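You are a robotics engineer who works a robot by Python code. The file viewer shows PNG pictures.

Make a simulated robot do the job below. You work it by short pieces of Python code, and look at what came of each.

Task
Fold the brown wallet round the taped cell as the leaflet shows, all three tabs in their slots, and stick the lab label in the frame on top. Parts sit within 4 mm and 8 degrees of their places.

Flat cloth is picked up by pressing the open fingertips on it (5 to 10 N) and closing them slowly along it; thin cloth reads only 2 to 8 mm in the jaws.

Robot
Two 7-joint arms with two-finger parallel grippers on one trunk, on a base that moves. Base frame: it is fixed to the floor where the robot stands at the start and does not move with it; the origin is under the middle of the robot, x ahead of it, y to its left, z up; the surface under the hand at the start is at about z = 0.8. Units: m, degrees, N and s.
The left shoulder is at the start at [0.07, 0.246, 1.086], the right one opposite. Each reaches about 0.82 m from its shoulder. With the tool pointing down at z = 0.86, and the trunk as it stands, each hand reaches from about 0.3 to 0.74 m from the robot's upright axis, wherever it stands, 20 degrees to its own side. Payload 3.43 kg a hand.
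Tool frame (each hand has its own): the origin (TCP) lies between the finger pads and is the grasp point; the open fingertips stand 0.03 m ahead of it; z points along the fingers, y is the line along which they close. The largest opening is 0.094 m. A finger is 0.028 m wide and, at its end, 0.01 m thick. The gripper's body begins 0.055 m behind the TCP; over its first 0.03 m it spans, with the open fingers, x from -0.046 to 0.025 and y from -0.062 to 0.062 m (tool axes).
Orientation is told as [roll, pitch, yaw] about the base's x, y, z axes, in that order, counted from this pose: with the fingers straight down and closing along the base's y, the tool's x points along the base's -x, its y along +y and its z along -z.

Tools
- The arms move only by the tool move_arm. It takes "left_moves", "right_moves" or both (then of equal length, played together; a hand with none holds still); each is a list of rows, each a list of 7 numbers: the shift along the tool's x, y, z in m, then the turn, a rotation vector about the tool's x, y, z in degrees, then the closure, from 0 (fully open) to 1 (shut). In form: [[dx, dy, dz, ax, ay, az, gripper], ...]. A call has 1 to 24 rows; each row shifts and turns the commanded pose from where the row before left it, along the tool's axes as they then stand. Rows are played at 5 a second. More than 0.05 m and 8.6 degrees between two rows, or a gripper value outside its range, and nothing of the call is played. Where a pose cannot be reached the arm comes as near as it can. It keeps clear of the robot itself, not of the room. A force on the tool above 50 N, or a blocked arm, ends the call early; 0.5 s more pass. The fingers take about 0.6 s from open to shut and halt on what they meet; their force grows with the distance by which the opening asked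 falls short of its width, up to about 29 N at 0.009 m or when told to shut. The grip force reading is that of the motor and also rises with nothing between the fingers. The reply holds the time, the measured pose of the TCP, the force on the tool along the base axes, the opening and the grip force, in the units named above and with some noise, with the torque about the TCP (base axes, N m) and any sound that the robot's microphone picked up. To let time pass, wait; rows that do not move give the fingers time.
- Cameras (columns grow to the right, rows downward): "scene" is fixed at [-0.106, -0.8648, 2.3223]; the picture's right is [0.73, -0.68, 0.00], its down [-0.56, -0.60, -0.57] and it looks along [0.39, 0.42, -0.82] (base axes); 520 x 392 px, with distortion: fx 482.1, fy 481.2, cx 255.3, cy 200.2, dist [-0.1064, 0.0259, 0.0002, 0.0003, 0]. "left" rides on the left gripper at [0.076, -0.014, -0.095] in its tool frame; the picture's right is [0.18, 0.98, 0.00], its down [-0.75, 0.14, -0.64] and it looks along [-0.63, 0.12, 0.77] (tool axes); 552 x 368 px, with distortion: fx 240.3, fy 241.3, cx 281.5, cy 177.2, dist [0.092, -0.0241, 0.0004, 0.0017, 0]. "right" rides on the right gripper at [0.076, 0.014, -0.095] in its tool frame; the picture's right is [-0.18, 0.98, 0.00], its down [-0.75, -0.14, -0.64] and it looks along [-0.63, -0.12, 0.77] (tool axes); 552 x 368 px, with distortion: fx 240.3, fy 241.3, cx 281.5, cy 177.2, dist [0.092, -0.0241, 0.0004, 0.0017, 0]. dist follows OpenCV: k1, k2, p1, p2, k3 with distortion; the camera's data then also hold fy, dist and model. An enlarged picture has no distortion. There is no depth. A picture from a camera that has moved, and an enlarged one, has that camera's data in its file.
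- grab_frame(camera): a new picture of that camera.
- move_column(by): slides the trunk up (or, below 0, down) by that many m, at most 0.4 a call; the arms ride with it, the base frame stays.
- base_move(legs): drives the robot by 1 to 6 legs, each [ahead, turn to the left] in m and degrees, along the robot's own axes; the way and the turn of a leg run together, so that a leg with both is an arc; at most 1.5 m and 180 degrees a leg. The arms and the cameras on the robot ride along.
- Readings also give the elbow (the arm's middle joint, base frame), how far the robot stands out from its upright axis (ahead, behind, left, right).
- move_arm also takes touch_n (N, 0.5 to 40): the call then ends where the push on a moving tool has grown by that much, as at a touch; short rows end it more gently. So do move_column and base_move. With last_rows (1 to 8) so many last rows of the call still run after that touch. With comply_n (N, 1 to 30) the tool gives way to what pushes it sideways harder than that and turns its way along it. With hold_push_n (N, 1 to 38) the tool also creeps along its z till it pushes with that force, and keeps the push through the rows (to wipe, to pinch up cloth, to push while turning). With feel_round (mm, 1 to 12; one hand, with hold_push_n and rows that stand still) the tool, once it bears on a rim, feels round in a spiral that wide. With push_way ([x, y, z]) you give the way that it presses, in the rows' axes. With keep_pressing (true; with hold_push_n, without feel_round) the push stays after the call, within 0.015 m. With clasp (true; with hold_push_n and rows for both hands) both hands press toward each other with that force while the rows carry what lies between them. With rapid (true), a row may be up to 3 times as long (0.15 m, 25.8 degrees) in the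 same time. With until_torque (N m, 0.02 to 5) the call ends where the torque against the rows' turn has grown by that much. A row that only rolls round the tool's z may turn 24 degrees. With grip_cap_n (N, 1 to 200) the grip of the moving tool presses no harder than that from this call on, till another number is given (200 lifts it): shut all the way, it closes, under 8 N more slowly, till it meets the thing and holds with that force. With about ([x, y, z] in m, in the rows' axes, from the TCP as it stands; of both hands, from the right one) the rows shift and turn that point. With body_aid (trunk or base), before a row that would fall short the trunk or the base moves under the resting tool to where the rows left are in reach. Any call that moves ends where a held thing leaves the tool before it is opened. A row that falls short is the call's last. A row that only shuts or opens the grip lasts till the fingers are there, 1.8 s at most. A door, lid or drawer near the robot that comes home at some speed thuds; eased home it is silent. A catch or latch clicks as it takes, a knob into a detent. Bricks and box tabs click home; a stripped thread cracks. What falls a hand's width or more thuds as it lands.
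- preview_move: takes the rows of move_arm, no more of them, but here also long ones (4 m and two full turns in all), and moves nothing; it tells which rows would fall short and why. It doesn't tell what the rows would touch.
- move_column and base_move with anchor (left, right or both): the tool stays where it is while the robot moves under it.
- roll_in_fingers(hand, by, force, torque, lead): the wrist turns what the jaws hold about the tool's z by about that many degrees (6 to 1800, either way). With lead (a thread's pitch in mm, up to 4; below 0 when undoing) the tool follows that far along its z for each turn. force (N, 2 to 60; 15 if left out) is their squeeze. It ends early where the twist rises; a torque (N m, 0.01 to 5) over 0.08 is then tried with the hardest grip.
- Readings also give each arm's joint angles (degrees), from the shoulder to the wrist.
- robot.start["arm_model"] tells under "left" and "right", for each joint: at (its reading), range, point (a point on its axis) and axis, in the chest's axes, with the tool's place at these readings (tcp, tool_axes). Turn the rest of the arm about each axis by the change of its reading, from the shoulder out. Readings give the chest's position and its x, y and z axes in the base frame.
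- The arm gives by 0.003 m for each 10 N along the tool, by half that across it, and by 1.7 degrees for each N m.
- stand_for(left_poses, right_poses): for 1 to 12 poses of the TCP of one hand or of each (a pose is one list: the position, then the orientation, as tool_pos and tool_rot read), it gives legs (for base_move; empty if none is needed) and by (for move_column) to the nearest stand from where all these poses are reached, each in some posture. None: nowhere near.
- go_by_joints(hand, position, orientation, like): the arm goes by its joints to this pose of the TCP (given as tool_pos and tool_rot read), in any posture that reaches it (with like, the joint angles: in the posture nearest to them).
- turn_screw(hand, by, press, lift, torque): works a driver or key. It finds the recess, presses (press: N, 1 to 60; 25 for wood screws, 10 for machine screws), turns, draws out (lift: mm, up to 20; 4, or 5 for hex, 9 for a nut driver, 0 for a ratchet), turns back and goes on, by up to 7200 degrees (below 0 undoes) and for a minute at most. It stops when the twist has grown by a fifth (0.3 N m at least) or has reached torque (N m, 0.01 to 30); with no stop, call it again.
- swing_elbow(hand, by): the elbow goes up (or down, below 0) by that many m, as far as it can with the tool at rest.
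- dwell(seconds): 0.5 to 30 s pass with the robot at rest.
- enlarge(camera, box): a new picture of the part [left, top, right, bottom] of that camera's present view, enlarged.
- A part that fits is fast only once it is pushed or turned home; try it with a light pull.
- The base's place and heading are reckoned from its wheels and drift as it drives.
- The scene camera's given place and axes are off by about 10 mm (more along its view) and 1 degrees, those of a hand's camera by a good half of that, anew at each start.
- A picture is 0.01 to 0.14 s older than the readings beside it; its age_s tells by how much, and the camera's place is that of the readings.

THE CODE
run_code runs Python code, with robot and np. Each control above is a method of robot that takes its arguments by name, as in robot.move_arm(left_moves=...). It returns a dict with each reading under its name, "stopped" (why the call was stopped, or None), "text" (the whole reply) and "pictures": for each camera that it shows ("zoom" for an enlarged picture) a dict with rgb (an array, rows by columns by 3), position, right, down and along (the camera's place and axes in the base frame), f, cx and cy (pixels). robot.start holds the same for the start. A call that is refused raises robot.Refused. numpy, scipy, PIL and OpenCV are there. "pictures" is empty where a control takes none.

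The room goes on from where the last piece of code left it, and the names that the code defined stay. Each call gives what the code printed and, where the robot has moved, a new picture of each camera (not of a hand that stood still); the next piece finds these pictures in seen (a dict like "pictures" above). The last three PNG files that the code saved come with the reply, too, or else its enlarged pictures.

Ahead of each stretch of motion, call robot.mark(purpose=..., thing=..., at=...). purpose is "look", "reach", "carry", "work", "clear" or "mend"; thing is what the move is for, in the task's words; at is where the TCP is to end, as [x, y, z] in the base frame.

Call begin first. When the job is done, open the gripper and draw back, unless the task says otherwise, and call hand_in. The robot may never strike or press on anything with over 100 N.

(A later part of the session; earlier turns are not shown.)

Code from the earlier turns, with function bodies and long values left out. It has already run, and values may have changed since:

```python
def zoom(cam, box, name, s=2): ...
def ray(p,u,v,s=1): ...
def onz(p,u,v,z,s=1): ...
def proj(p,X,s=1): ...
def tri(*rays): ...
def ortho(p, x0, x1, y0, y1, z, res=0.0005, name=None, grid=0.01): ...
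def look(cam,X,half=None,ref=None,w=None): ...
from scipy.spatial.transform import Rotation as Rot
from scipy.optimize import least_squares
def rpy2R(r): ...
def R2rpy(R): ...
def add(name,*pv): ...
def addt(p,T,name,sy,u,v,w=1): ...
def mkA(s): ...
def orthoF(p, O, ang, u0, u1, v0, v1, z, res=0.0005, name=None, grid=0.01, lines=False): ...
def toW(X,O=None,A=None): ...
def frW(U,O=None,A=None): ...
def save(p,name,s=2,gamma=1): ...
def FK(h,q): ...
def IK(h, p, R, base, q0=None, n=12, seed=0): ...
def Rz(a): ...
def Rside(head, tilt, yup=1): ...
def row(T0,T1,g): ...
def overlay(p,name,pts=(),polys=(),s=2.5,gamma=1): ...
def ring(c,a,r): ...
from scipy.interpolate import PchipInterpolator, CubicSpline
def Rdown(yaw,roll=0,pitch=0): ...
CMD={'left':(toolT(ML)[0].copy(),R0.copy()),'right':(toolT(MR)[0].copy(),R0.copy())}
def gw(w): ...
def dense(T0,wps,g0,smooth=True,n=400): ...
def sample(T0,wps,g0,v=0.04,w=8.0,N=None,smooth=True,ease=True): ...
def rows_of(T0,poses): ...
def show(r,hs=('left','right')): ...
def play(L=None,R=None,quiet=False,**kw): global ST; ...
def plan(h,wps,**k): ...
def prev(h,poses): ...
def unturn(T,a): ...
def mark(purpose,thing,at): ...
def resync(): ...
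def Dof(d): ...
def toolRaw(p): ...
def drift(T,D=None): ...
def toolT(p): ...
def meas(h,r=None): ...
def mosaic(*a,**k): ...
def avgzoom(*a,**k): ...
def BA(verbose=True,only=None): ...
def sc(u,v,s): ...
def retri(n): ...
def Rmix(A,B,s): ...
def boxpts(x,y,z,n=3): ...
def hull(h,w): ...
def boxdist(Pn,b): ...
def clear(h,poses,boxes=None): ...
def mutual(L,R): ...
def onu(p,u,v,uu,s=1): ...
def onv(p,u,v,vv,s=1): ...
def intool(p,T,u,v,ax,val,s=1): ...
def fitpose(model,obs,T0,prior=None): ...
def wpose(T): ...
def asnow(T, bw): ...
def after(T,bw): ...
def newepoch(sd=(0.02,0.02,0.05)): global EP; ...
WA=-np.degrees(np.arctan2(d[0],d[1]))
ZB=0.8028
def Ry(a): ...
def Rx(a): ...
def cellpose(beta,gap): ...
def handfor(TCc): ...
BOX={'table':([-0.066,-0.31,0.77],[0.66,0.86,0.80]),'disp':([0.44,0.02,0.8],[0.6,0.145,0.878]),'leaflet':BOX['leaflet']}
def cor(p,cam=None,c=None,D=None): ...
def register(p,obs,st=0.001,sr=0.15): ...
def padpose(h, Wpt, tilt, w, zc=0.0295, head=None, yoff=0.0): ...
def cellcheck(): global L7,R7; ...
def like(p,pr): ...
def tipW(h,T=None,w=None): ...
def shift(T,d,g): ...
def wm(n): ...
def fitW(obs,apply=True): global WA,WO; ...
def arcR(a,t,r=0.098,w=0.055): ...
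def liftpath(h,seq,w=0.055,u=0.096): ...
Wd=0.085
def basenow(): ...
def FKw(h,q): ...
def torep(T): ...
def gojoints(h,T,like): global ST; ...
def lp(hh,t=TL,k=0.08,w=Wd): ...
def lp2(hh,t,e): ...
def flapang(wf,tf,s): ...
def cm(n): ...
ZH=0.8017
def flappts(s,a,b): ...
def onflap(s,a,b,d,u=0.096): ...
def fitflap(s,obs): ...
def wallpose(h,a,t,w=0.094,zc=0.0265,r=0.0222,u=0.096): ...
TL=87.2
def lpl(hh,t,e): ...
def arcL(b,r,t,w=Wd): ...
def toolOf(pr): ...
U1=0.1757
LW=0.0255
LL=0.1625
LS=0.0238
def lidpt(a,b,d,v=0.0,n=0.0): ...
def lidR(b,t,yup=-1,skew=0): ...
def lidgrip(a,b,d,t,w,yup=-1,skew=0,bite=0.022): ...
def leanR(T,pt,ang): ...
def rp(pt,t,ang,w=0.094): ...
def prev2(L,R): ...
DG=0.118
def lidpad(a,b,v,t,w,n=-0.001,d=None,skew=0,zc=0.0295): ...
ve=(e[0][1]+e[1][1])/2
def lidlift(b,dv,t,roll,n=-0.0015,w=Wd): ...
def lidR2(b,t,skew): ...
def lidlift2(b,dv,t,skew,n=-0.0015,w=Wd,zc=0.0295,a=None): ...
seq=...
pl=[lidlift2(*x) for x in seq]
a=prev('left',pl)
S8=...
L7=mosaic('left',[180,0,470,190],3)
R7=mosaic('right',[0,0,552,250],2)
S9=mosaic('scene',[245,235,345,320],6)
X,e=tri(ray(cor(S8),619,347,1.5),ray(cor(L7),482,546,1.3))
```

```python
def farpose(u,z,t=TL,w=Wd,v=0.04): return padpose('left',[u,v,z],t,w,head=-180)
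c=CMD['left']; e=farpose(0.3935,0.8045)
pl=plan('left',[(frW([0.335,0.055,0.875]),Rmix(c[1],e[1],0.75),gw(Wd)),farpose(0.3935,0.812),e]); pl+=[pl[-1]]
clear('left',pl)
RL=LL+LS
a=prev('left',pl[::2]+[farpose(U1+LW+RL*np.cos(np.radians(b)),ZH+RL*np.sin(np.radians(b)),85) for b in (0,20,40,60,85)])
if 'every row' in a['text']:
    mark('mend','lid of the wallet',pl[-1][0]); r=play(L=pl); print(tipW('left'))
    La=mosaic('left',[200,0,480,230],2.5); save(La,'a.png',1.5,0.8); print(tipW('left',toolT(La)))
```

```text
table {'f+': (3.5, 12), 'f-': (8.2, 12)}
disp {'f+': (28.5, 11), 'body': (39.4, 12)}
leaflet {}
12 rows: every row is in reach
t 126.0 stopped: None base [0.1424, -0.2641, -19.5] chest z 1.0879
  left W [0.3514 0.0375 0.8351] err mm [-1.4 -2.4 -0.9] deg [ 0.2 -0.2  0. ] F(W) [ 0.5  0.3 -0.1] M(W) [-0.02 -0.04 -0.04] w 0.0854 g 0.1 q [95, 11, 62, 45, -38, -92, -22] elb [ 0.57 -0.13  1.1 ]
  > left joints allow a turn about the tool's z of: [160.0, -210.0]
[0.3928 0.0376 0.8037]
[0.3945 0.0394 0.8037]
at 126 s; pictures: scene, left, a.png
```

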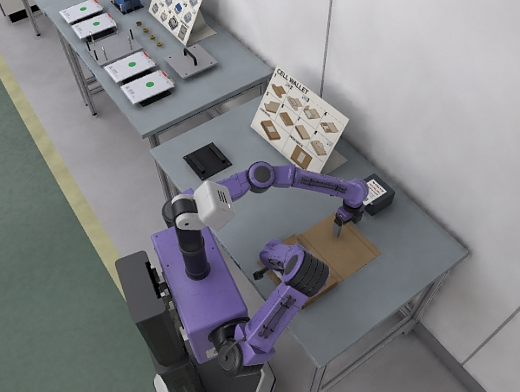

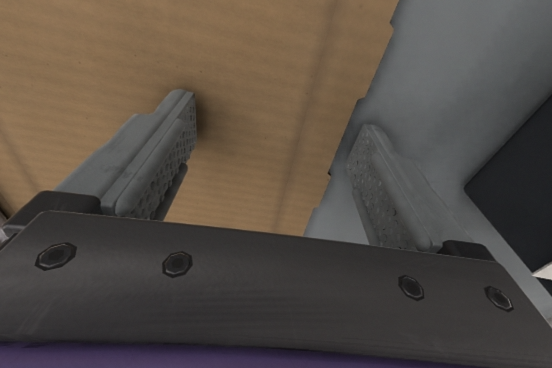

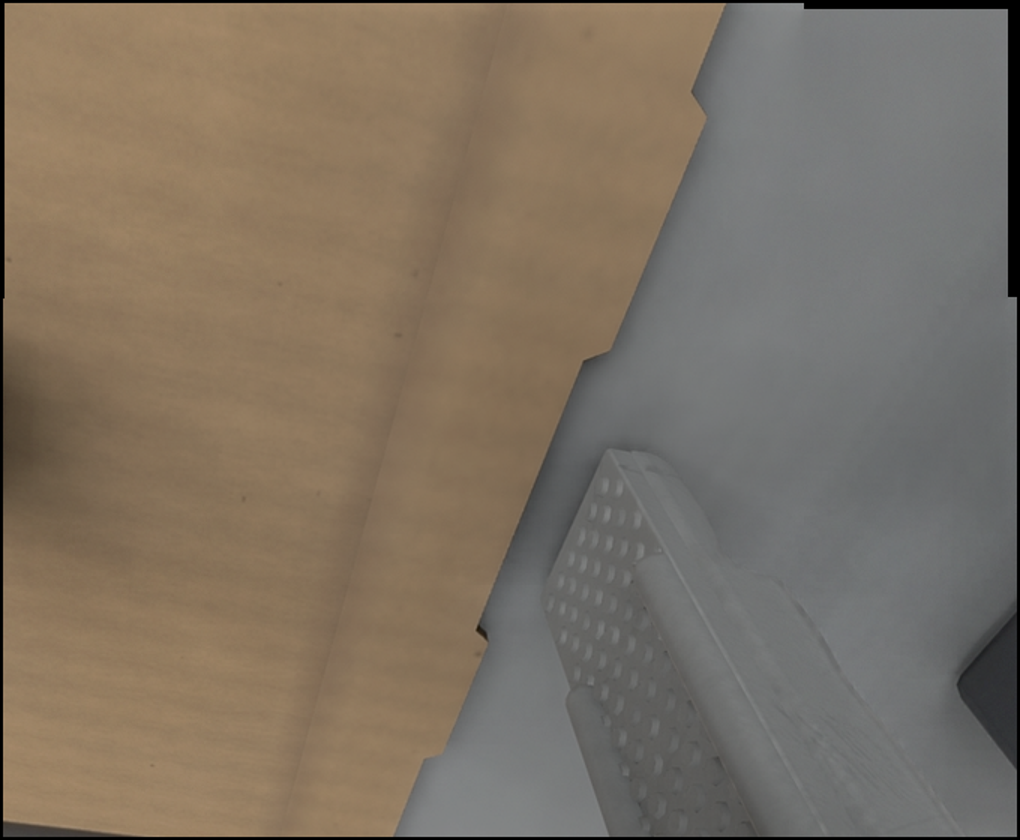

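```python
q=cor(La); e=[toW(onz(q,*uv,ZB,1.5)) for uv in ((583,361),(477,628),(691,92),(425,759),(707,119),(610,350),(502,10),(287,830))]; print(np.array(e))
ue=np.mean([x[0] for x in e[:4]])-0.0005
pl=[farpose(ue+du,z) for du,z in ((0.005,0.8028),(0.0035,0.801),(0.002,0.7997),(0.0005,0.799),(-0.001,0.799),(-0.0022,0.799),(-0.003,0.799),(-0.003,0.799),(-0.003,0.799))]
mark('work','lid of the wallet',farpose(0.217,0.987)[0]); r=play(L=pl); print(tipW('left')); show(r,('right',))
La=avgzoom('left',[310,100,420,190],1); save(La,'a.png',1.5,0.8)
```

```text
[[ 0.3874  0.0639  0.8028]
 [ 0.3876  0.0168  0.8028]
 [ 0.3873  0.0959  0.8028]
 [ 0.3878 -0.0158  0.8028]
 [ 0.3903  0.0938  0.8028]
 [ 0.3903  0.0661  0.8028]
 [ 0.364   0.0991  0.8028]
 [ 0.3659 -0.0427  0.8028]]
t 127.8 stopped: None base [0.1425, -0.2642, -19.5] chest z 1.0879
  left W [0.3451 0.0381 0.8323] err mm [ 1.8 -2.2  1.8] deg [-0.  -0.9  0.2] F(W) [3.8 1.2 4.5] M(W) [ 0.03 -0.33  0.06] w 0.0864 g 2.5 q [96, 13, 61, 50, -40, -89, -20] elb [ 0.57 -0.11  1.1 ]
  > left joints allow a turn about the tool's z of: [160.0, -210.0]
[0.3873 0.0383 0.8014]
t 127.8 stopped: None base [0.1425, -0.2642, -19.5] chest z 1.0879
  right W [0.0507 0.0011 0.8501] err mm [-1.4  1.2  3.9] deg [-0.1 -0.1 -0.2] F(W) [-1.5 -0.1 14.5] M(W) [-0.07  0.06 -0.15] w 0.0935 g 0.1 q [138, -7, 51, 122, -74, -44, 117] elb [ 0.34 -0.53  1.29]
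  > left joints allow a turn about the tool's z of: [160.0, -210.0]
at 128 s; pictures: scene, left, a.png
```

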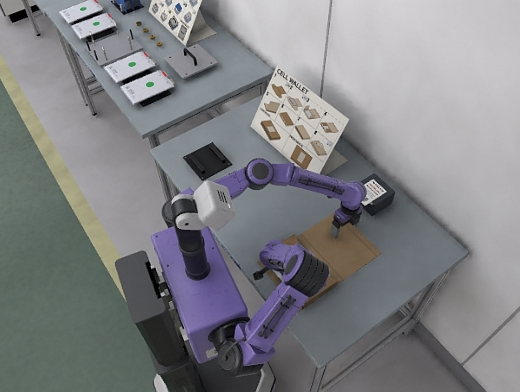

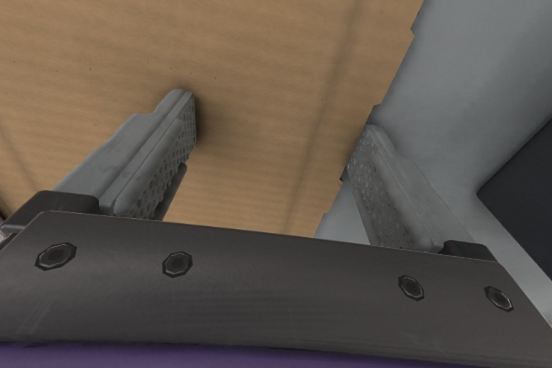

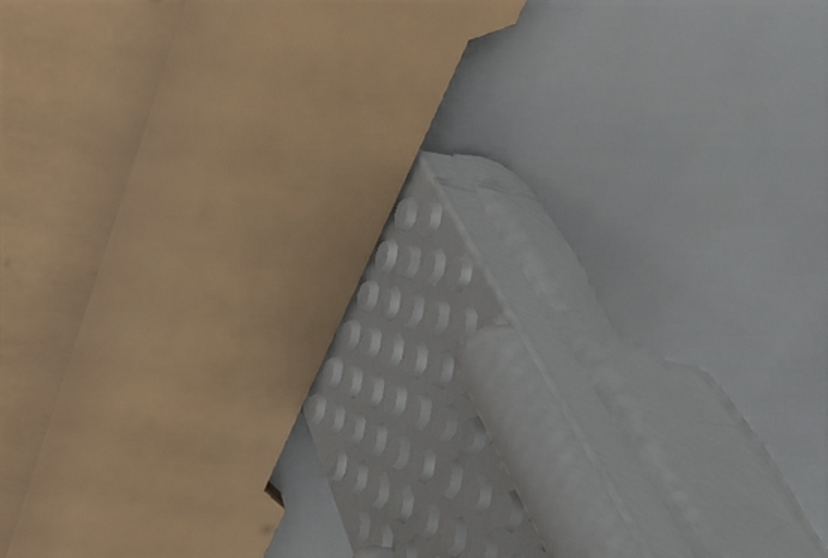

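```python
U2=U1+LW; RL=ue-U2
def fararc(b,e,t=TL,dz=-0.0012): return farpose(U2+(RL-e)*np.cos(np.radians(b))-dz*np.sin(np.radians(b)),ZH+(RL-e)*np.sin(np.radians(b))+dz*np.cos(np.radians(b)),t)
pl=[fararc(0,0.0036,TL,-0.0025),fararc(0,0.004,TL,-0.0014),fararc(0.4,0.0042),fararc(1.2,0.0043),fararc(2.5,0.0043),fararc(4.2,0.0043,87),fararc(6.2,0.0043,86.5),fararc(8.2,0.0043,86),fararc(10,0.0043,85.5),fararc(11,0.0043,85)]
r=play(L=pl); print(tipW('left'))
La=avgzoom('left',[310,100,420,190],1); save(La,'a.png',1.5,0.8)
S8=mosaic('scene',[300,200,390,290],6); save(S8,'b.png',1.5)
```

```text
t 130.2 stopped: None base [0.1424, -0.2641, -19.5] chest z 1.0878
  left W [0.3413 0.0397 0.8681] err mm [ 1.4 -0.5 -0.2] deg [-0.2 -1.1  0.2] F(W) [ 8.1 -0.6  1.1] M(W) [ 0.04 -0.3   0.02] w 0.087 g 3.7 q [100, 13, 62, 50, -34, -95, -19] elb [ 0.57 -0.11  1.12]
  > left joints allow a turn about the tool's z of: [160.0, -210.0]
[0.3827 0.0397 0.8357]
at 130 s; pictures: scene, left, a.png, b.png
```

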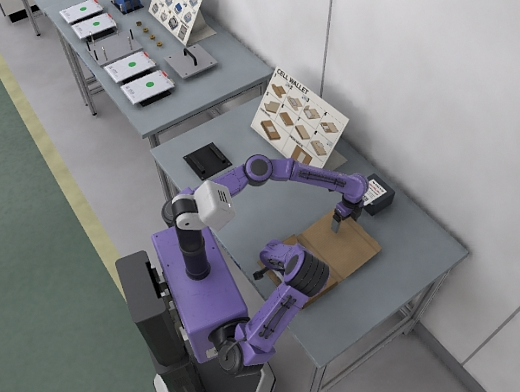

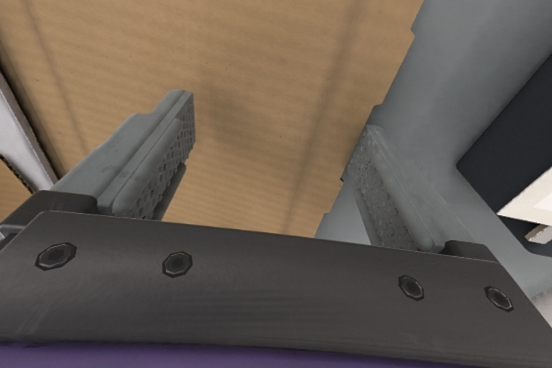

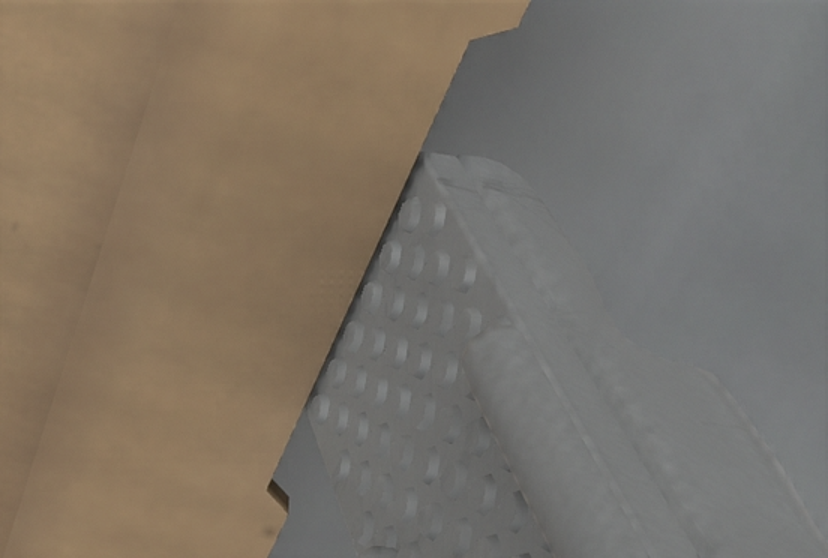

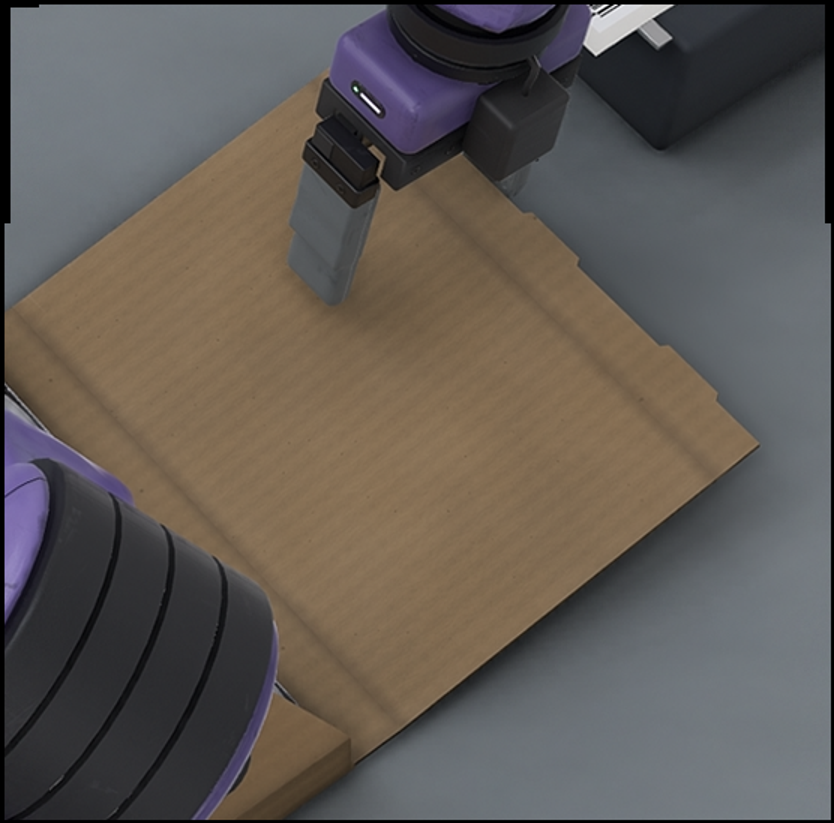

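```python
bs=[12.5,15.5,19.5,24.5,30,36,42,48,54,60,66,72,77,81,83.5,85]
pl=[fararc(b,0.0043-0.001*(b-11)/74,85) for b in bs]; mutual(pl,[CMD['right']+(0,)]*len(pl))
a=prev('left',pl)
if 'every row' in a['text']:
    r=play(L=pl); print(tipW('left'))
    S8=mosaic('scene',[270,190,380,300],5); save(S8,'b.png',1.5)
```

```text
hands apart (0.0712, 15, 'f-', 'motor')
16 rows: every row is in reach
t 133.9 stopped: None base [0.1424, -0.2641, -19.5] chest z 1.0869
  left W [0.18   0.0388 1.0151] err mm [ 1.3 -1.4 -1.4] deg [-0.  -0.3  0.1] F(W) [-0.5 -0.1  0. ] M(W) [-0.01 -0.03  0.01] w 0.0855 g 0.1 q [127, 30, 64, 96, -24, -101, 9] elb [ 0.54 -0.01  1.24]
  > left joints allow a turn about the tool's z of: [230.0, -220.0]
[0.2202 0.0389 0.9822]
at 134 s; pictures: scene, left, b.png
```

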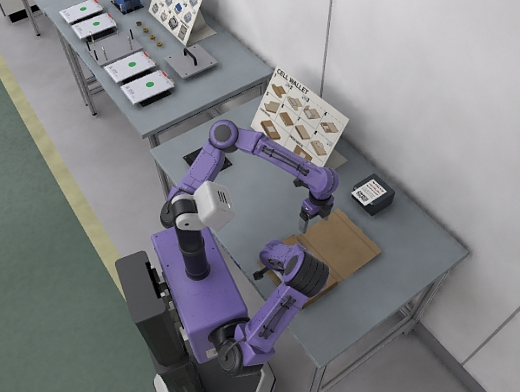

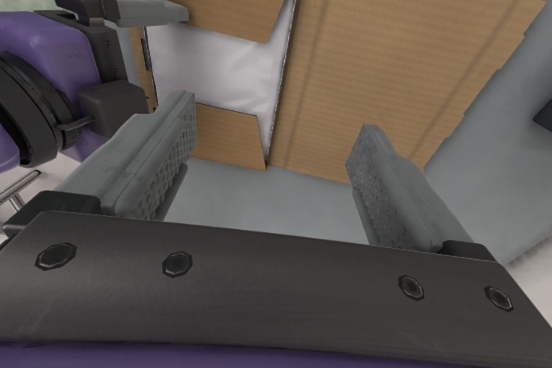

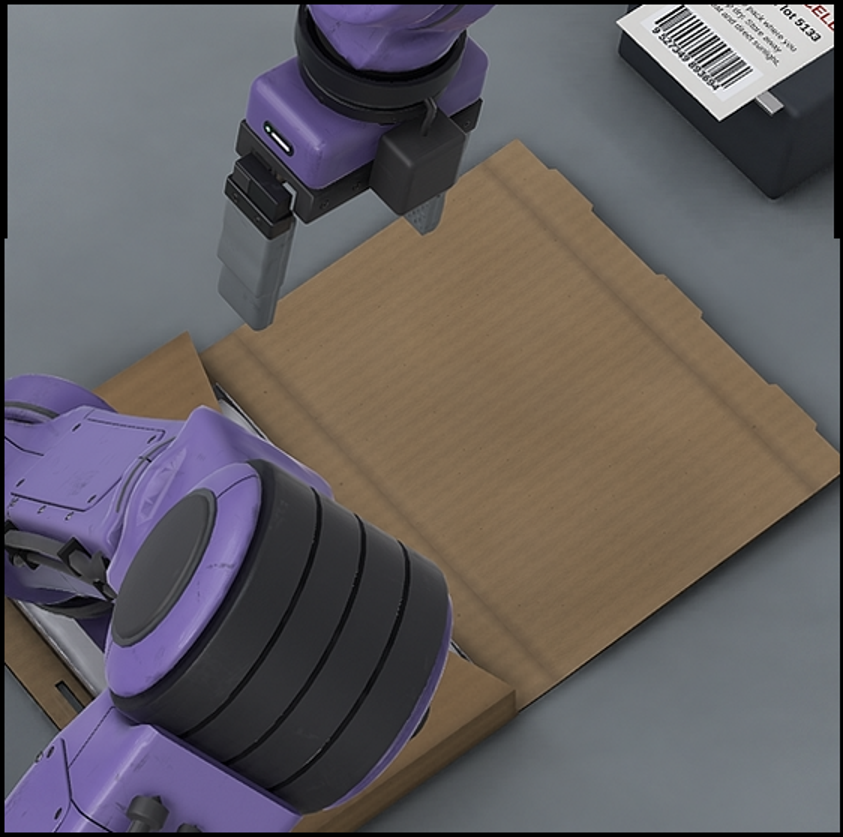

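```python
L7=mosaic('left',[130,0,552,230],2.2); save(L7,'a.png',1.2,0.8)
S9=mosaic('scene',[300,200,395,290],6); save(S9,'b.png',1.5)
```

```text
at 134 s; pictures: a.png, b.png
```

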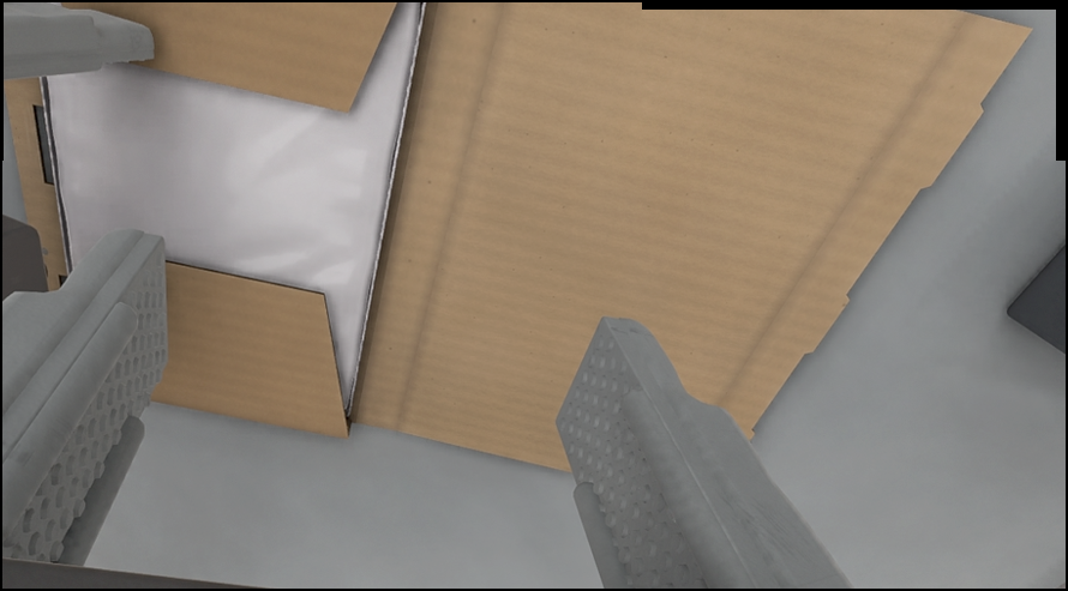

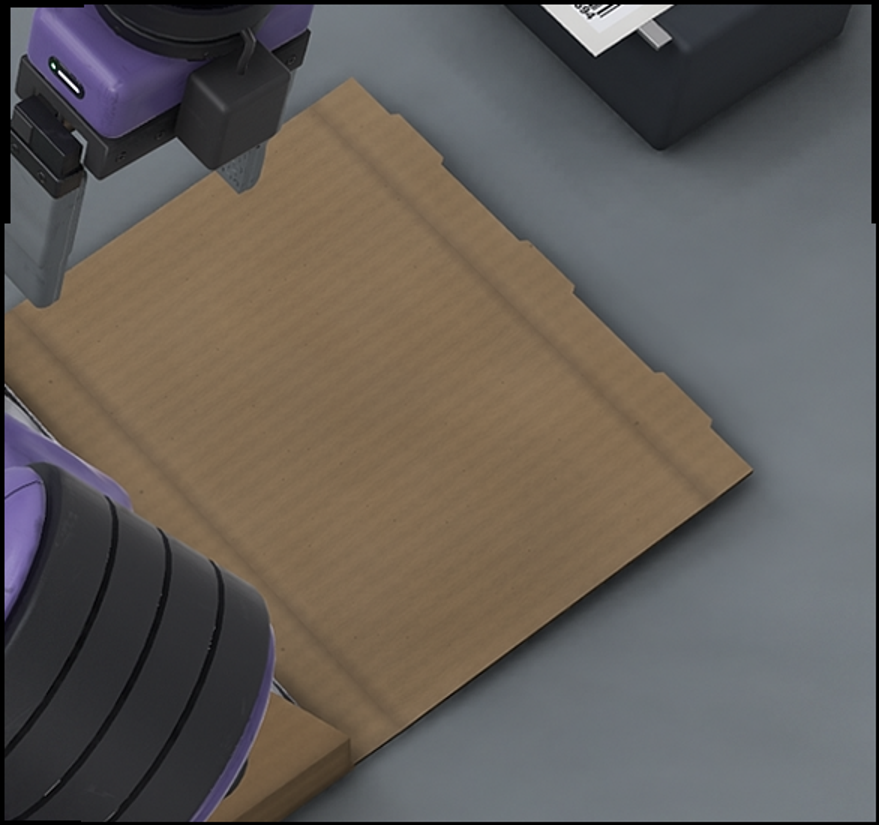

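```python
X,e=tri(ray(cor(S9),753,470,1.5),ray(cor(L7),1033,29,1.2)); print(toW(X),e)
X,e=tri(ray(cor(S9),529,240,1.5),ray(cor(L7),850,301,1.2)); print(toW(X),e)
print(onv(cor(S9),753,470,-0.1205,1.5),onv(cor(S9),353,77,0.1205,1.5),onv(cor(S9),399,731,-0.1205,1.5),onv(cor(S9),357,762,-0.1205,1.5),onv(cor(S9),708,502,-0.1205,1.5))
```

```text
[0.8586 0.1402 0.0878] [0.0524, 0.0524]
[0.3906 0.0154 0.8138] [0.0002, 0.0002]
[ 0.3849 -0.1205  0.818 ] [0.3859 0.1205 0.8166] [ 0.1987 -0.1205  0.8059] [ 0.1773 -0.1205  0.8045] [ 0.3603 -0.1205  0.8177]
at 134 s; pictures: none, as the robot has not moved
```

```python
DG=0.132; ve=0.1205; ug=lidpt(3.3,3.3,DG)[0]; Wl=0.035
c=CMD['left']; e=padpose('left',[ug,0.128,0.8065],60,Wl)
pl=plan('left',[(frW([0.31,0.125,0.90]),Rmix(c[1],e[1],0.8),gw(0.045)),e]); pl+=[padpose('left',[ug,0.1255,0.8052],60,Wl),padpose('left',[ug,0.1235,0.8046],60,Wl),padpose('left',[ug,0.1235,0.8046],60,Wl)]
clear('left',pl)
fut=[lidlift2(8,-0.002,38,0,w=Wl),lidlift2(16,-0.003,15,0,w=Wl),lidlift2(24,-0.004,0,0,w=Wl),lidgrip(35,40,DG,0,0.003,-1,15)]+[lidgrip(a,b,DG,0,0.003,-1,15) for a,b in ((55,58),(75,75),(92,92),(92,110),(90,130),(90,150))]
a=prev('left',pl[1::2]+fut)
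if 'every row' in a['text']:
    mark('mend','lid of the wallet',pl[-1][0]); r=play(L=pl); print(tipW('left'))
    La=mosaic('left',[220,20,440,230],3); save(La,'a.png',1.5,0.8); print(tipW('left',toolT(La)))
```

```text
table {'f+': (-0.8, 15), 'f-': (21.7, 15)}
disp {}
leaflet {'wrist': (31.5, 13)}
18 rows: every row is in reach
t 137.3 stopped: None base [0.1424, -0.2641, -19.5] chest z 1.0869
  left W [0.3326 0.1237 0.84  ] err mm [-0.3  0.6  1.1] deg [ 0.2 -0.1 -0.1] F(W) [-0.5  2.5  2.2] M(W) [ 0.15  0.02 -0.04] w 0.0372 g 0.9 q [105, 40, 51, 74, -23, -60, 37] elb [0.56 0.03 1.13]
  > left joints allow a turn about the tool's z of: [230.0, -170.0]
[0.3326 0.1251 0.8052]
[0.3332 0.1257 0.8062]
at 137 s; pictures: scene, left, a.png
```

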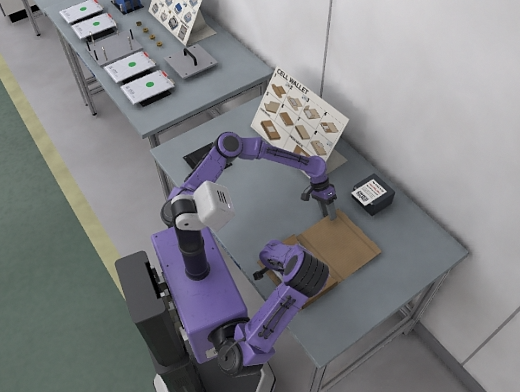

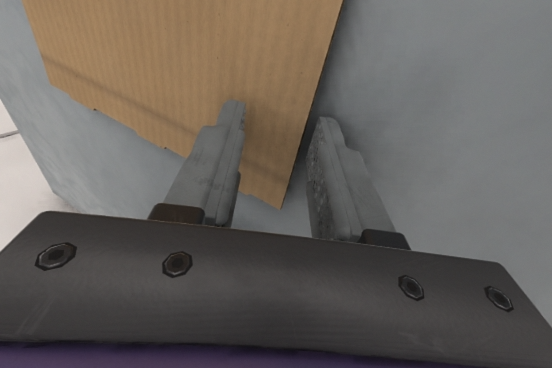

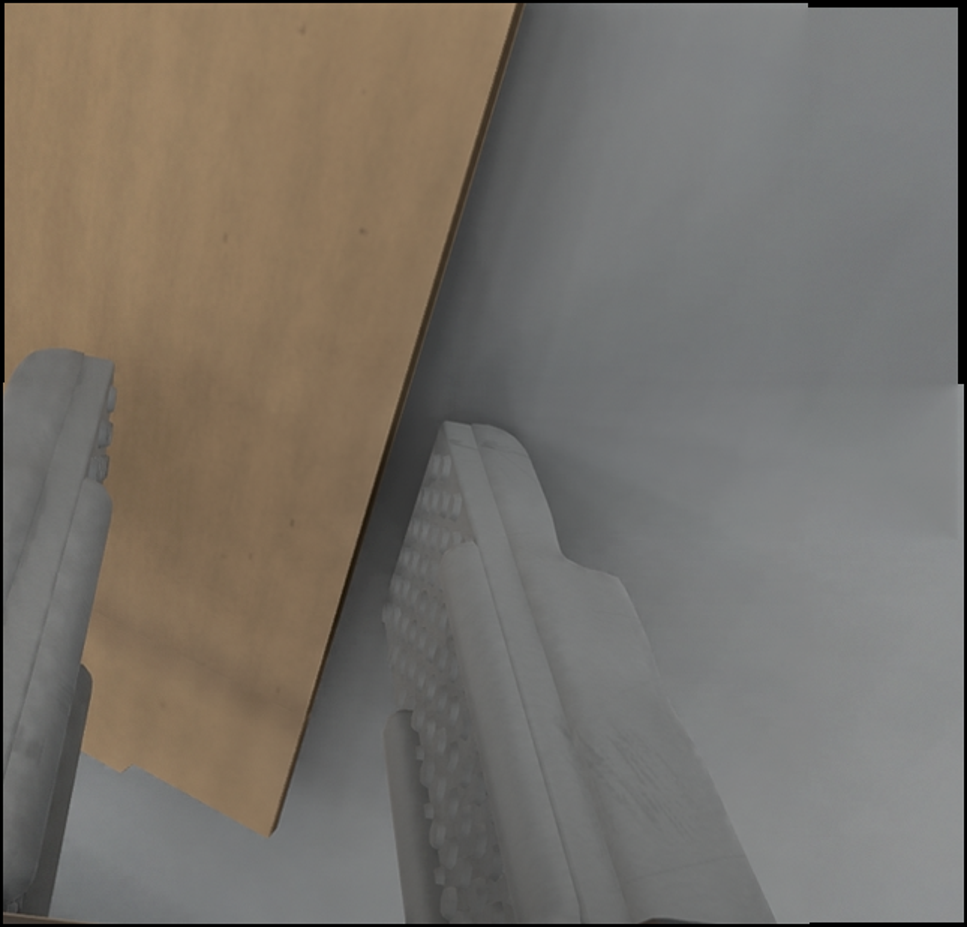

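```python
q=cor(La); print([onv(q,*uv,0.1205,1.5) for uv in ((522,3),(402,420),(345,610),(277,828),(271,836))])
pl=[padpose('left',[ug,v,z],t,Wl) for v,z,t in ((0.1228,0.8055,60),(0.121,0.8057,60),(0.119,0.8058,59),(0.1172,0.8062,57),(0.116,0.8068,54),(0.115,0.8075,51),(0.115,0.8075,51))]
mark('work','lid of the wallet',lidgrip(90,150,DG,0,0.003,-1,15)[0]); r=play(L=pl); print(tipW('left'))
La=mosaic('left',[220,20,440,230],3); save(La,'a.png',1.5,0.8); print(tipW('left',toolT(La)))
```

```text
[array([0.279 , 0.1205, 0.8032]), array([0.3229, 0.1205, 0.8033]), array([0.3511, 0.1205, 0.8044]), array([0.3927, 0.1205, 0.8074]), array([0.393 , 0.1205, 0.8092])]
t 139.0 stopped: None base [0.1424, -0.2642, -19.5] chest z 1.0868
  left W [0.3328 0.1175 0.8413] err mm [-0.4 -2.4 -0.1] deg [-0.1 -0.2 -0.2] F(W) [-0.2 -0.7  0.2] M(W) [-0.01  0.03 -0.02] w 0.0339 g 0.0 q [100, 44, 56, 74, -17, -58, 28] elb [0.56 0.04 1.11]
  > left joints allow a turn about the tool's z of: [220.0, -180.0]
[0.3329 0.1121 0.8077]
[0.3345 0.1136 0.8071]
at 139 s; pictures: scene, left, a.png
```

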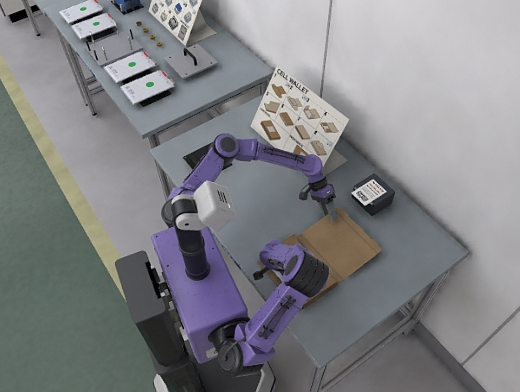

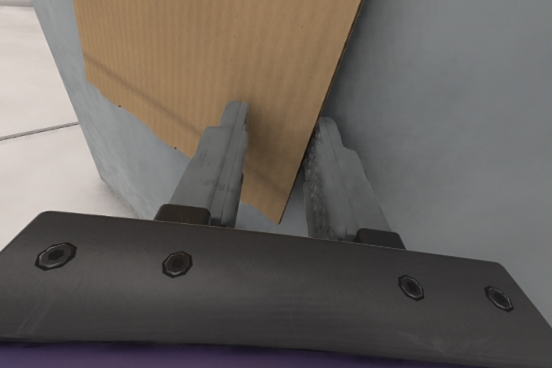

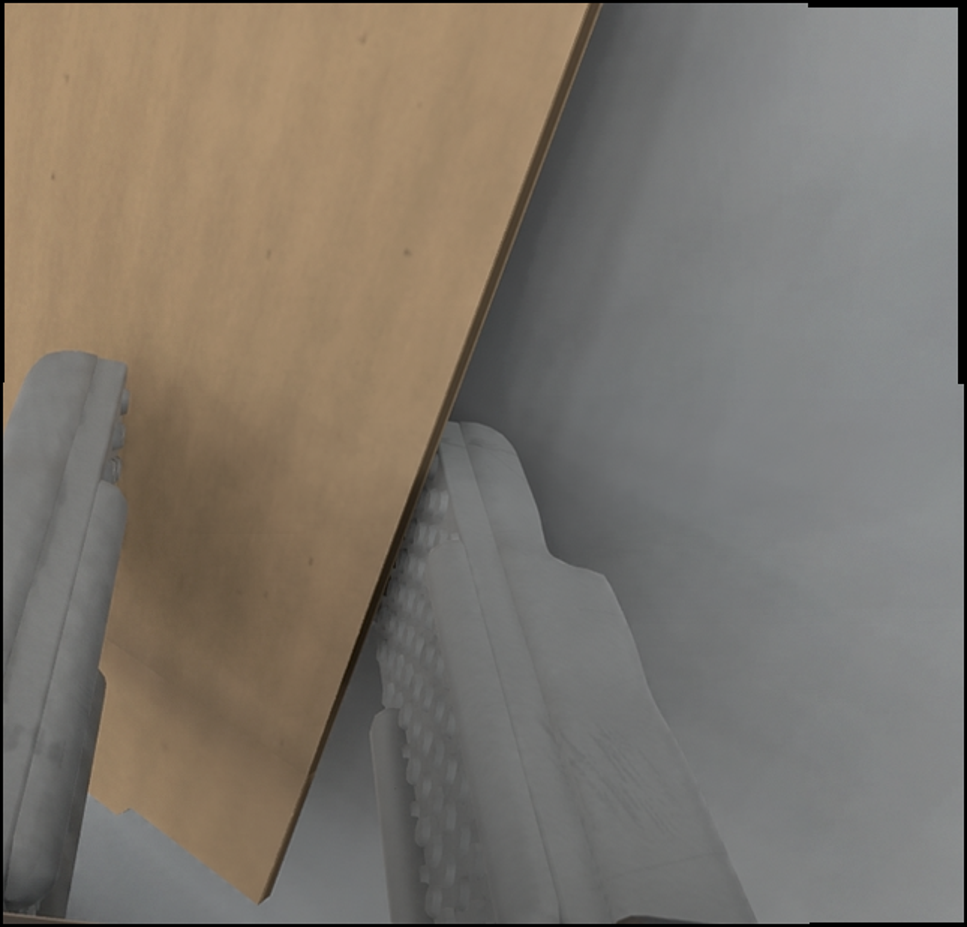

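```python
def under(a,b,t,s,skew,w=Wl): return lidlift2(b,0.001*np.sin(np.radians(t))+0.001,t,skew,-0.0012-0.001*np.cos(np.radians(t)),w,0.0295-s,a)
wp=[under(5,8,42,0.012,0),under(8,15,28,0.016,3),under(10,24,14,0.020,9),under(13,36,0,0.021,15)]
pl=plan('left',wp,v=0.02,w=6); clear('left',pl); a=prev('left',pl)
if 'every row' in a['text']:
    r=play(L=pl); print(tipW('left'))
    La=mosaic('left',[150,0,440,230],2.5); save(La,'a.png',1.4,0.8); print(tipW('left',toolT(La)))
    S9=mosaic('scene',[290,190,395,290],6); save(S9,'b.png',1.5)
```

```text
table {'f+': (0.6, 0), 'f-': (29.8, 0), 'body': (38.3, 5)}
disp {}
leaflet {'wrist': (0.6, 12)}
13 rows: every row is in reach
t 142.2 stopped: None base [0.1424, -0.2641, -19.5] chest z 1.0868
  left W [0.2995 0.1281 0.8989] err mm [-0.9 -1.5  0.2] deg [-0.2 -0.  -0.3] F(W) [ 0.9  0.4 -0.7] M(W) [-0.   -0.05  0.04] w 0.0339 g 0.3 q [75, 51, 86, 65, 19, -89, -26] elb [0.55 0.07 1.03]
  > left joints allow a turn about the tool's z of: [170.0, -210.0]
[0.3032 0.0995 0.8808]
[0.3036 0.1003 0.8826]
at 142 s; pictures: scene, left, a.png, b.png
```

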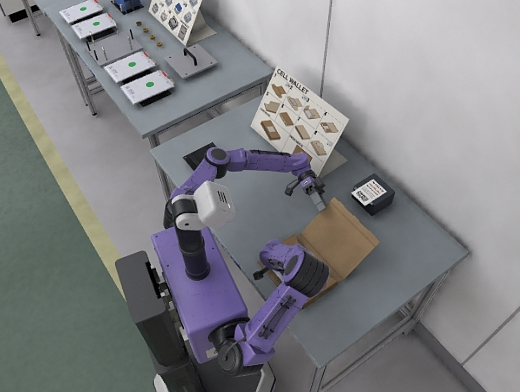

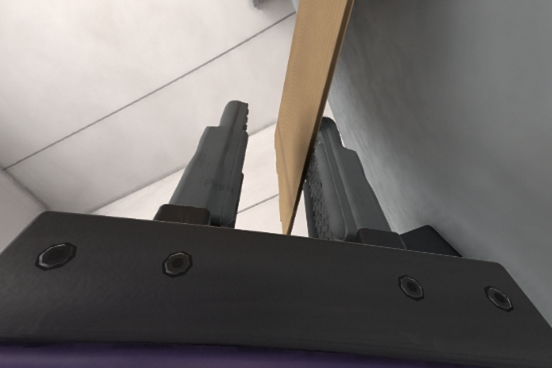

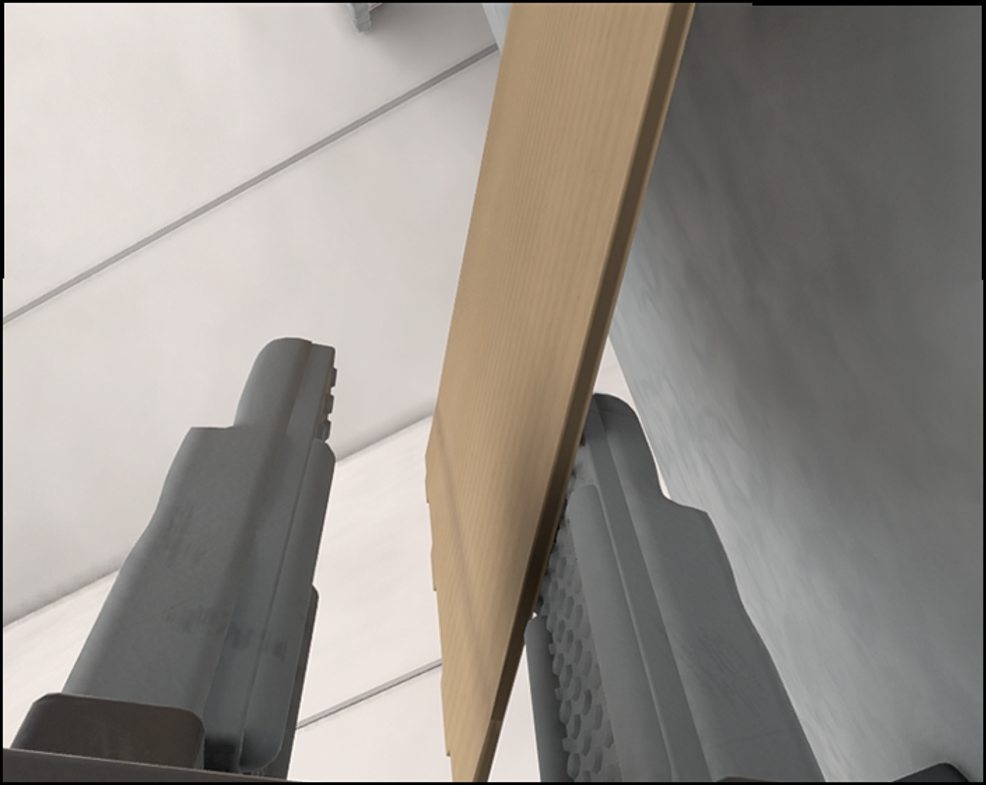

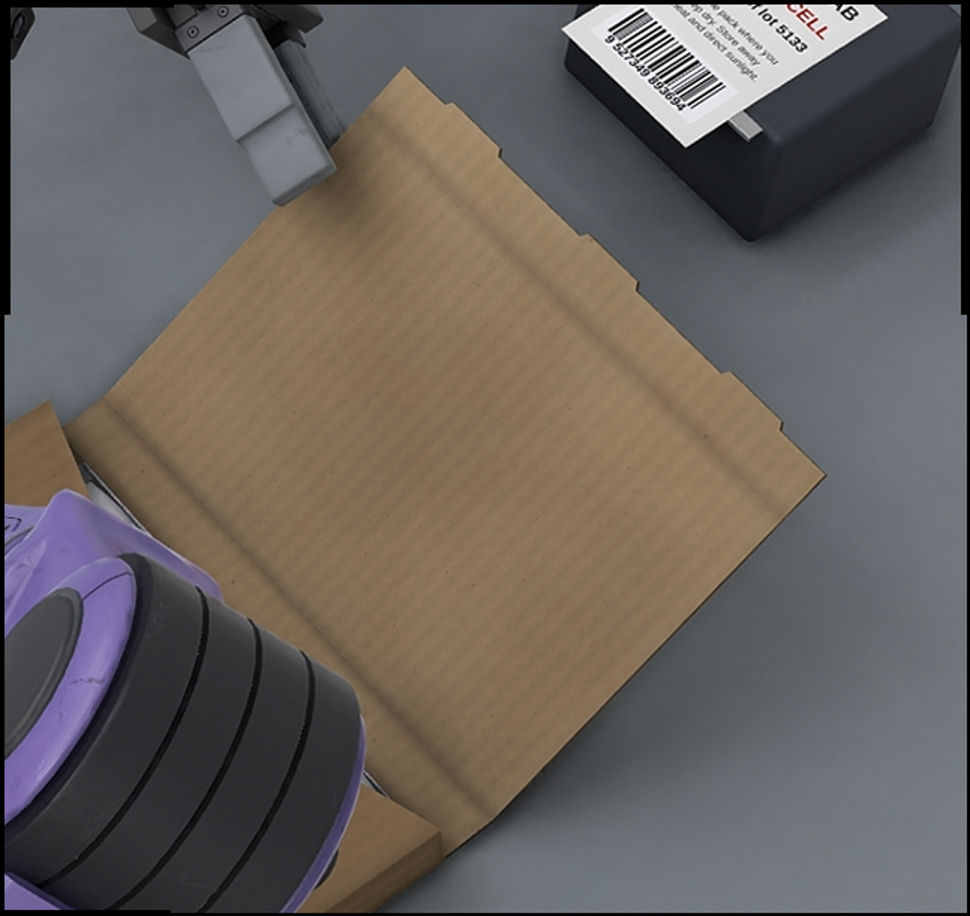

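```python
def lidpts(a,b,c):
    d={}
    for s,k in ((1,'l'),(-1,'r')):
        d['c2'+k]=lidpt(a,b,0,s*0.1205); d['c3'+k]=lidpt(a,b,LL,s*0.1205)
        e=np.array([np.cos(np.radians(b+c)),0,np.sin(np.radians(b+c))]); d['e'+k]=d['c3'+k]+LS*e
    return d
def fitlid(obs,x0):
    f=lambda x:np.concatenate([(proj(cor(p),frW(lidpts(*x)[n]),s)[0]-[u,v])/s for p,n,u,v,s in obs]+[0.01*(x-x0)])
    r=least_squares(f,np.array(x0,float)); print('wall, lid, strip angle',r.x.round(1),'res',r.fun[:-3].round(1)); return r.x
abc=fitlid([(S9,'c2l',105,399,1.5),(S9,'c2r',493,819,1.5),(S9,'el',405,66,1.5),(S9,'er',826,474,1.5)],[13,36,0])
def gripAt(a,b,d): 
    R=lidR2(b,0,15); return (frW(lidpt(a,b,d,0.1215))-R@[0,0,0.0295-0.021],R,1.0)
g=gripAt(abc[0],abc[1]+6.5,DG); c=CMD['left']
pl=[(c[0]+(g[0]-c[0])*s,Rmix(c[1],g[1],s),gw(w)) for s,w in ((0.25,0.026),(0.5,0.018),(0.75,0.012),(1,0),(1,0))]
r=play(L=pl,grip_cap_n=15)
S9=mosaic('scene',[290,190,395,290],6); save(S9,'b.png',1.5)
```

```text
wall, lid, strip angle [ 7.6 36.8  4.3] res [-0.5 -0.6  0.6  0.8 -0.  -0.2  0.1  0.2]
t 143.7 stopped: None base [0.1424, -0.2641, -19.5] chest z 1.0868
  left W [0.2982 0.128  0.8966] err mm [-0.6 -1.6 -0.6] deg [-0.   0.2 -0.2] F(W) [0.1 0.4 0.8] M(W) [-0.01  0.18  0.07] w 0.0022 g 26.0 q [75, 52, 87, 67, 17, -86, -33] elb [0.54 0.08 1.03]
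  > left joints allow a turn about the tool's z of: [160.0, -220.0]
at 144 s; pictures: scene, left, b.png
```

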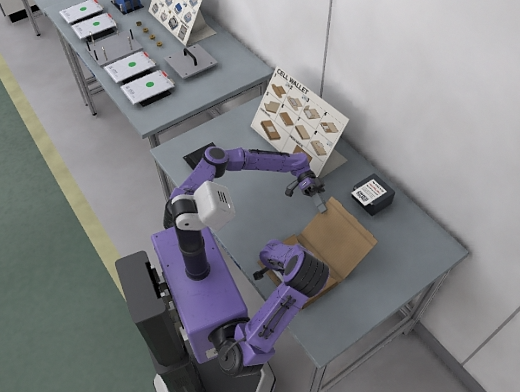

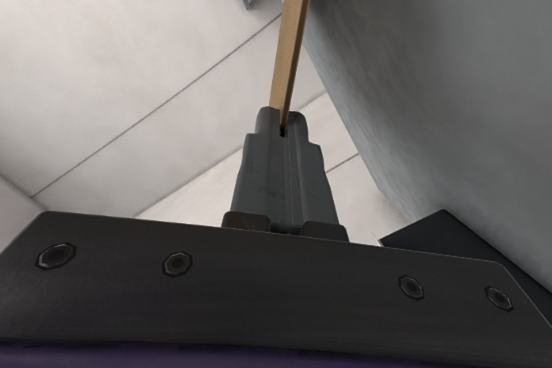

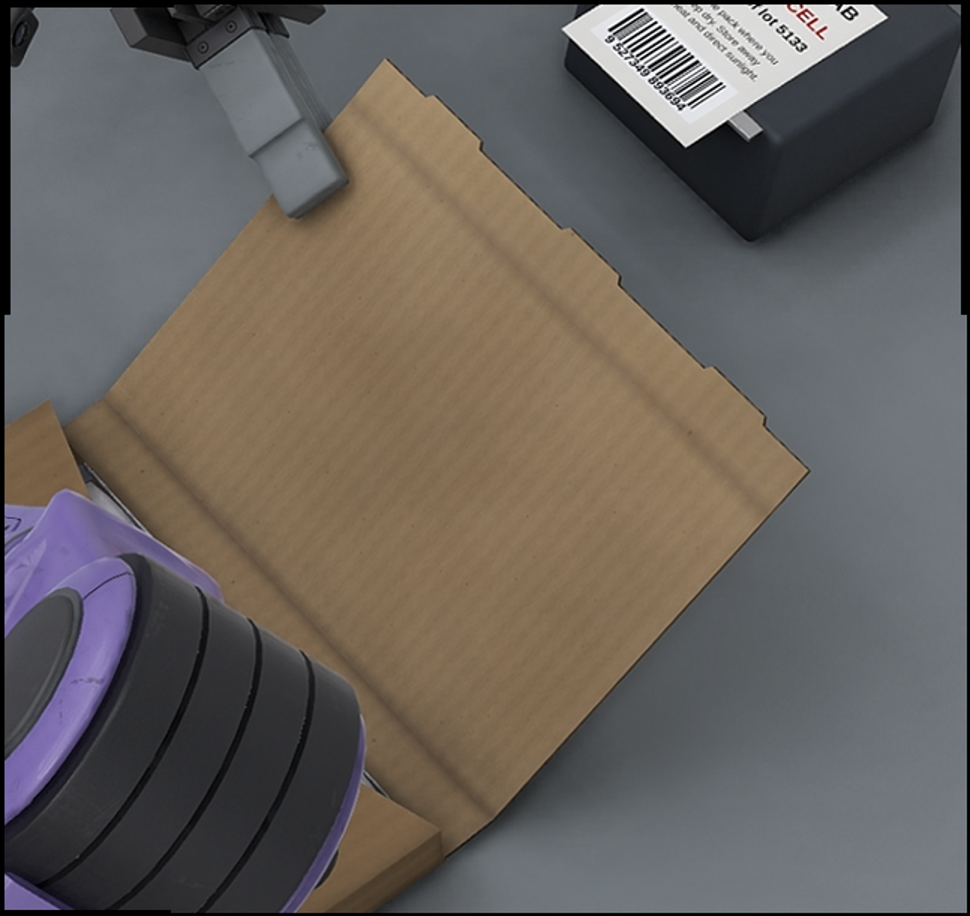

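```python
abc=fitlid([(S9,'c2l',105,399,1.5),(S9,'c2r',493,819,1.5),(S9,'el',388,58,1.5),(S9,'er',809,471,1.5)],[8,43,4])
def lidT(a,b): return (frW(lidpt(a,b,0)),Rz(WA)@Ry(-b))
LT=lidT(*abc[:2]); c=CMD['left']; GIN=(LT[1].T@(c[0]-LT[0]),LT[1].T@c[1]); print(GIN[0],R2rpy(GIN[1]))
def lg(a,b): 
    T=lidT(a,b); return (T[0]+T[1]@GIN[0],T[1]@GIN[1],1.0)
c=CMD['right']; piv=toW(c[0]+c[1]@[0.0135,0,0.0295]); print(piv)
def rlean(ang,d=(0,0,0)): return shift(leanR(c+(0.,),piv,ang-20),d,0.)
for ang in (35,42,48):
    print(ang); prev('right',[rlean(x,(0,0,0.004)) for x in (25,30,ang)]+[rlean(ang,(-0.03,0,0.006)),rlean(ang,(-0.06,0,0.01))])
```

```text
wall, lid, strip angle [ 7.6 42.4  4.9] res [-0.5 -0.6  0.6  0.8 -0.9  0.5  0.9 -0.3]
[0.1342 0.1297 0.0022] [-89.751   -0.9293 -15.002 ]
[0.0496 0.0001 0.8139]
35
5 rows: every row is in reach
42
5 rows: right hand would fall short: row 5 (row 5: the arm would meet the robot's body; short by 0.019 m and 0.0 degrees; the last pose is in reach with the trunk moved by 0.15 m; with body_aid the robot looks for a place from which the rows are in reach)
48
5 rows: right hand would fall short: row 4, 5 (row 4: the arm would meet the robot's body; short by 0.008 m and 0.0 degrees; the last pose is in reach with the trunk moved by 0.1 m; with body_aid the robot looks for a place from which the rows are in reach)
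at 144 s; pictures: scene
```

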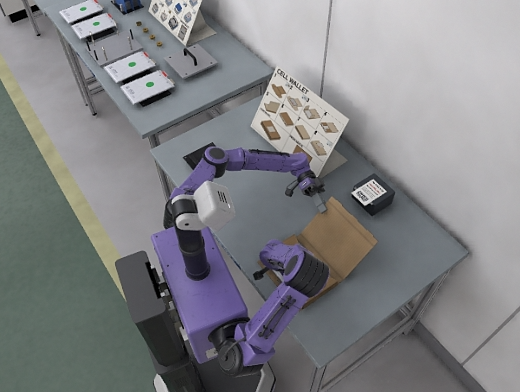

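```python
def lidpath(seq,N):
    seq=np.array(seq,float); t=np.r_[0,np.cumsum(np.abs(np.diff(seq[:,1]))+0.3*np.abs(np.diff(seq[:,0])))]
    s=np.ones(N); s[0]=s[-1]=0.35; s[1]=s[-2]=0.75; s=np.cumsum(s)/s.sum()*t[-1]
    return [lg(*x) for x in PchipInterpolator(t,seq)(s)]
pl=lidpath([abc[:2],(30,68),(58,95),(84,119)],17)
clear('left',pl,{'t':BOX['table']}); mutual(pl,[CMD['right']+(0,)]*len(pl)); a=prev('left',pl+[lg(88,130),lg(88,140)])
if 'every row' in a['text']:
    r=play(L=pl); show(r,('right',))
    S9=mosaic('scene',[265,200,370,320],5); save(S9,'b.png',1.6)
```

```text
t {}
hands apart (0.0734, 16, 'f-', 'body')
19 rows: every row is in reach
t 147.7 stopped: None base [0.1424, -0.2642, -19.5] chest z 1.0873
  left W [0.111  0.1284 0.9442] err mm [-0.5 -1.3  0.9] deg [0.  0.2 0.2] F(W) [-0.4 -2.2 -2.1] M(W) [0.2  0.22 0.11] w 0.0022 g 15.4 q [71, 95, 88, 134, -3, -34, -121] elb [0.39 0.22 1.09]
  > left joints allow a turn about the tool's z of: [50.0, -300.0]
t 147.7 stopped: None base [0.1424, -0.2642, -19.5] chest z 1.0873
  right W [0.0524 0.0018 0.8518] err mm [0.4 1.7 5.6] deg [-0.  -0.1 -0. ] F(W) [-0.9  0.3 13.6] M(W) [-0.08  0.03 -0.09] w 0.0935 g 0.1 q [138, -7, 51, 122, -74, -44, 117] elb [ 0.34 -0.54  1.29]
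  > left joints allow a turn about the tool's z of: [50.0, -300.0]
at 148 s; pictures: scene, left, b.png
```

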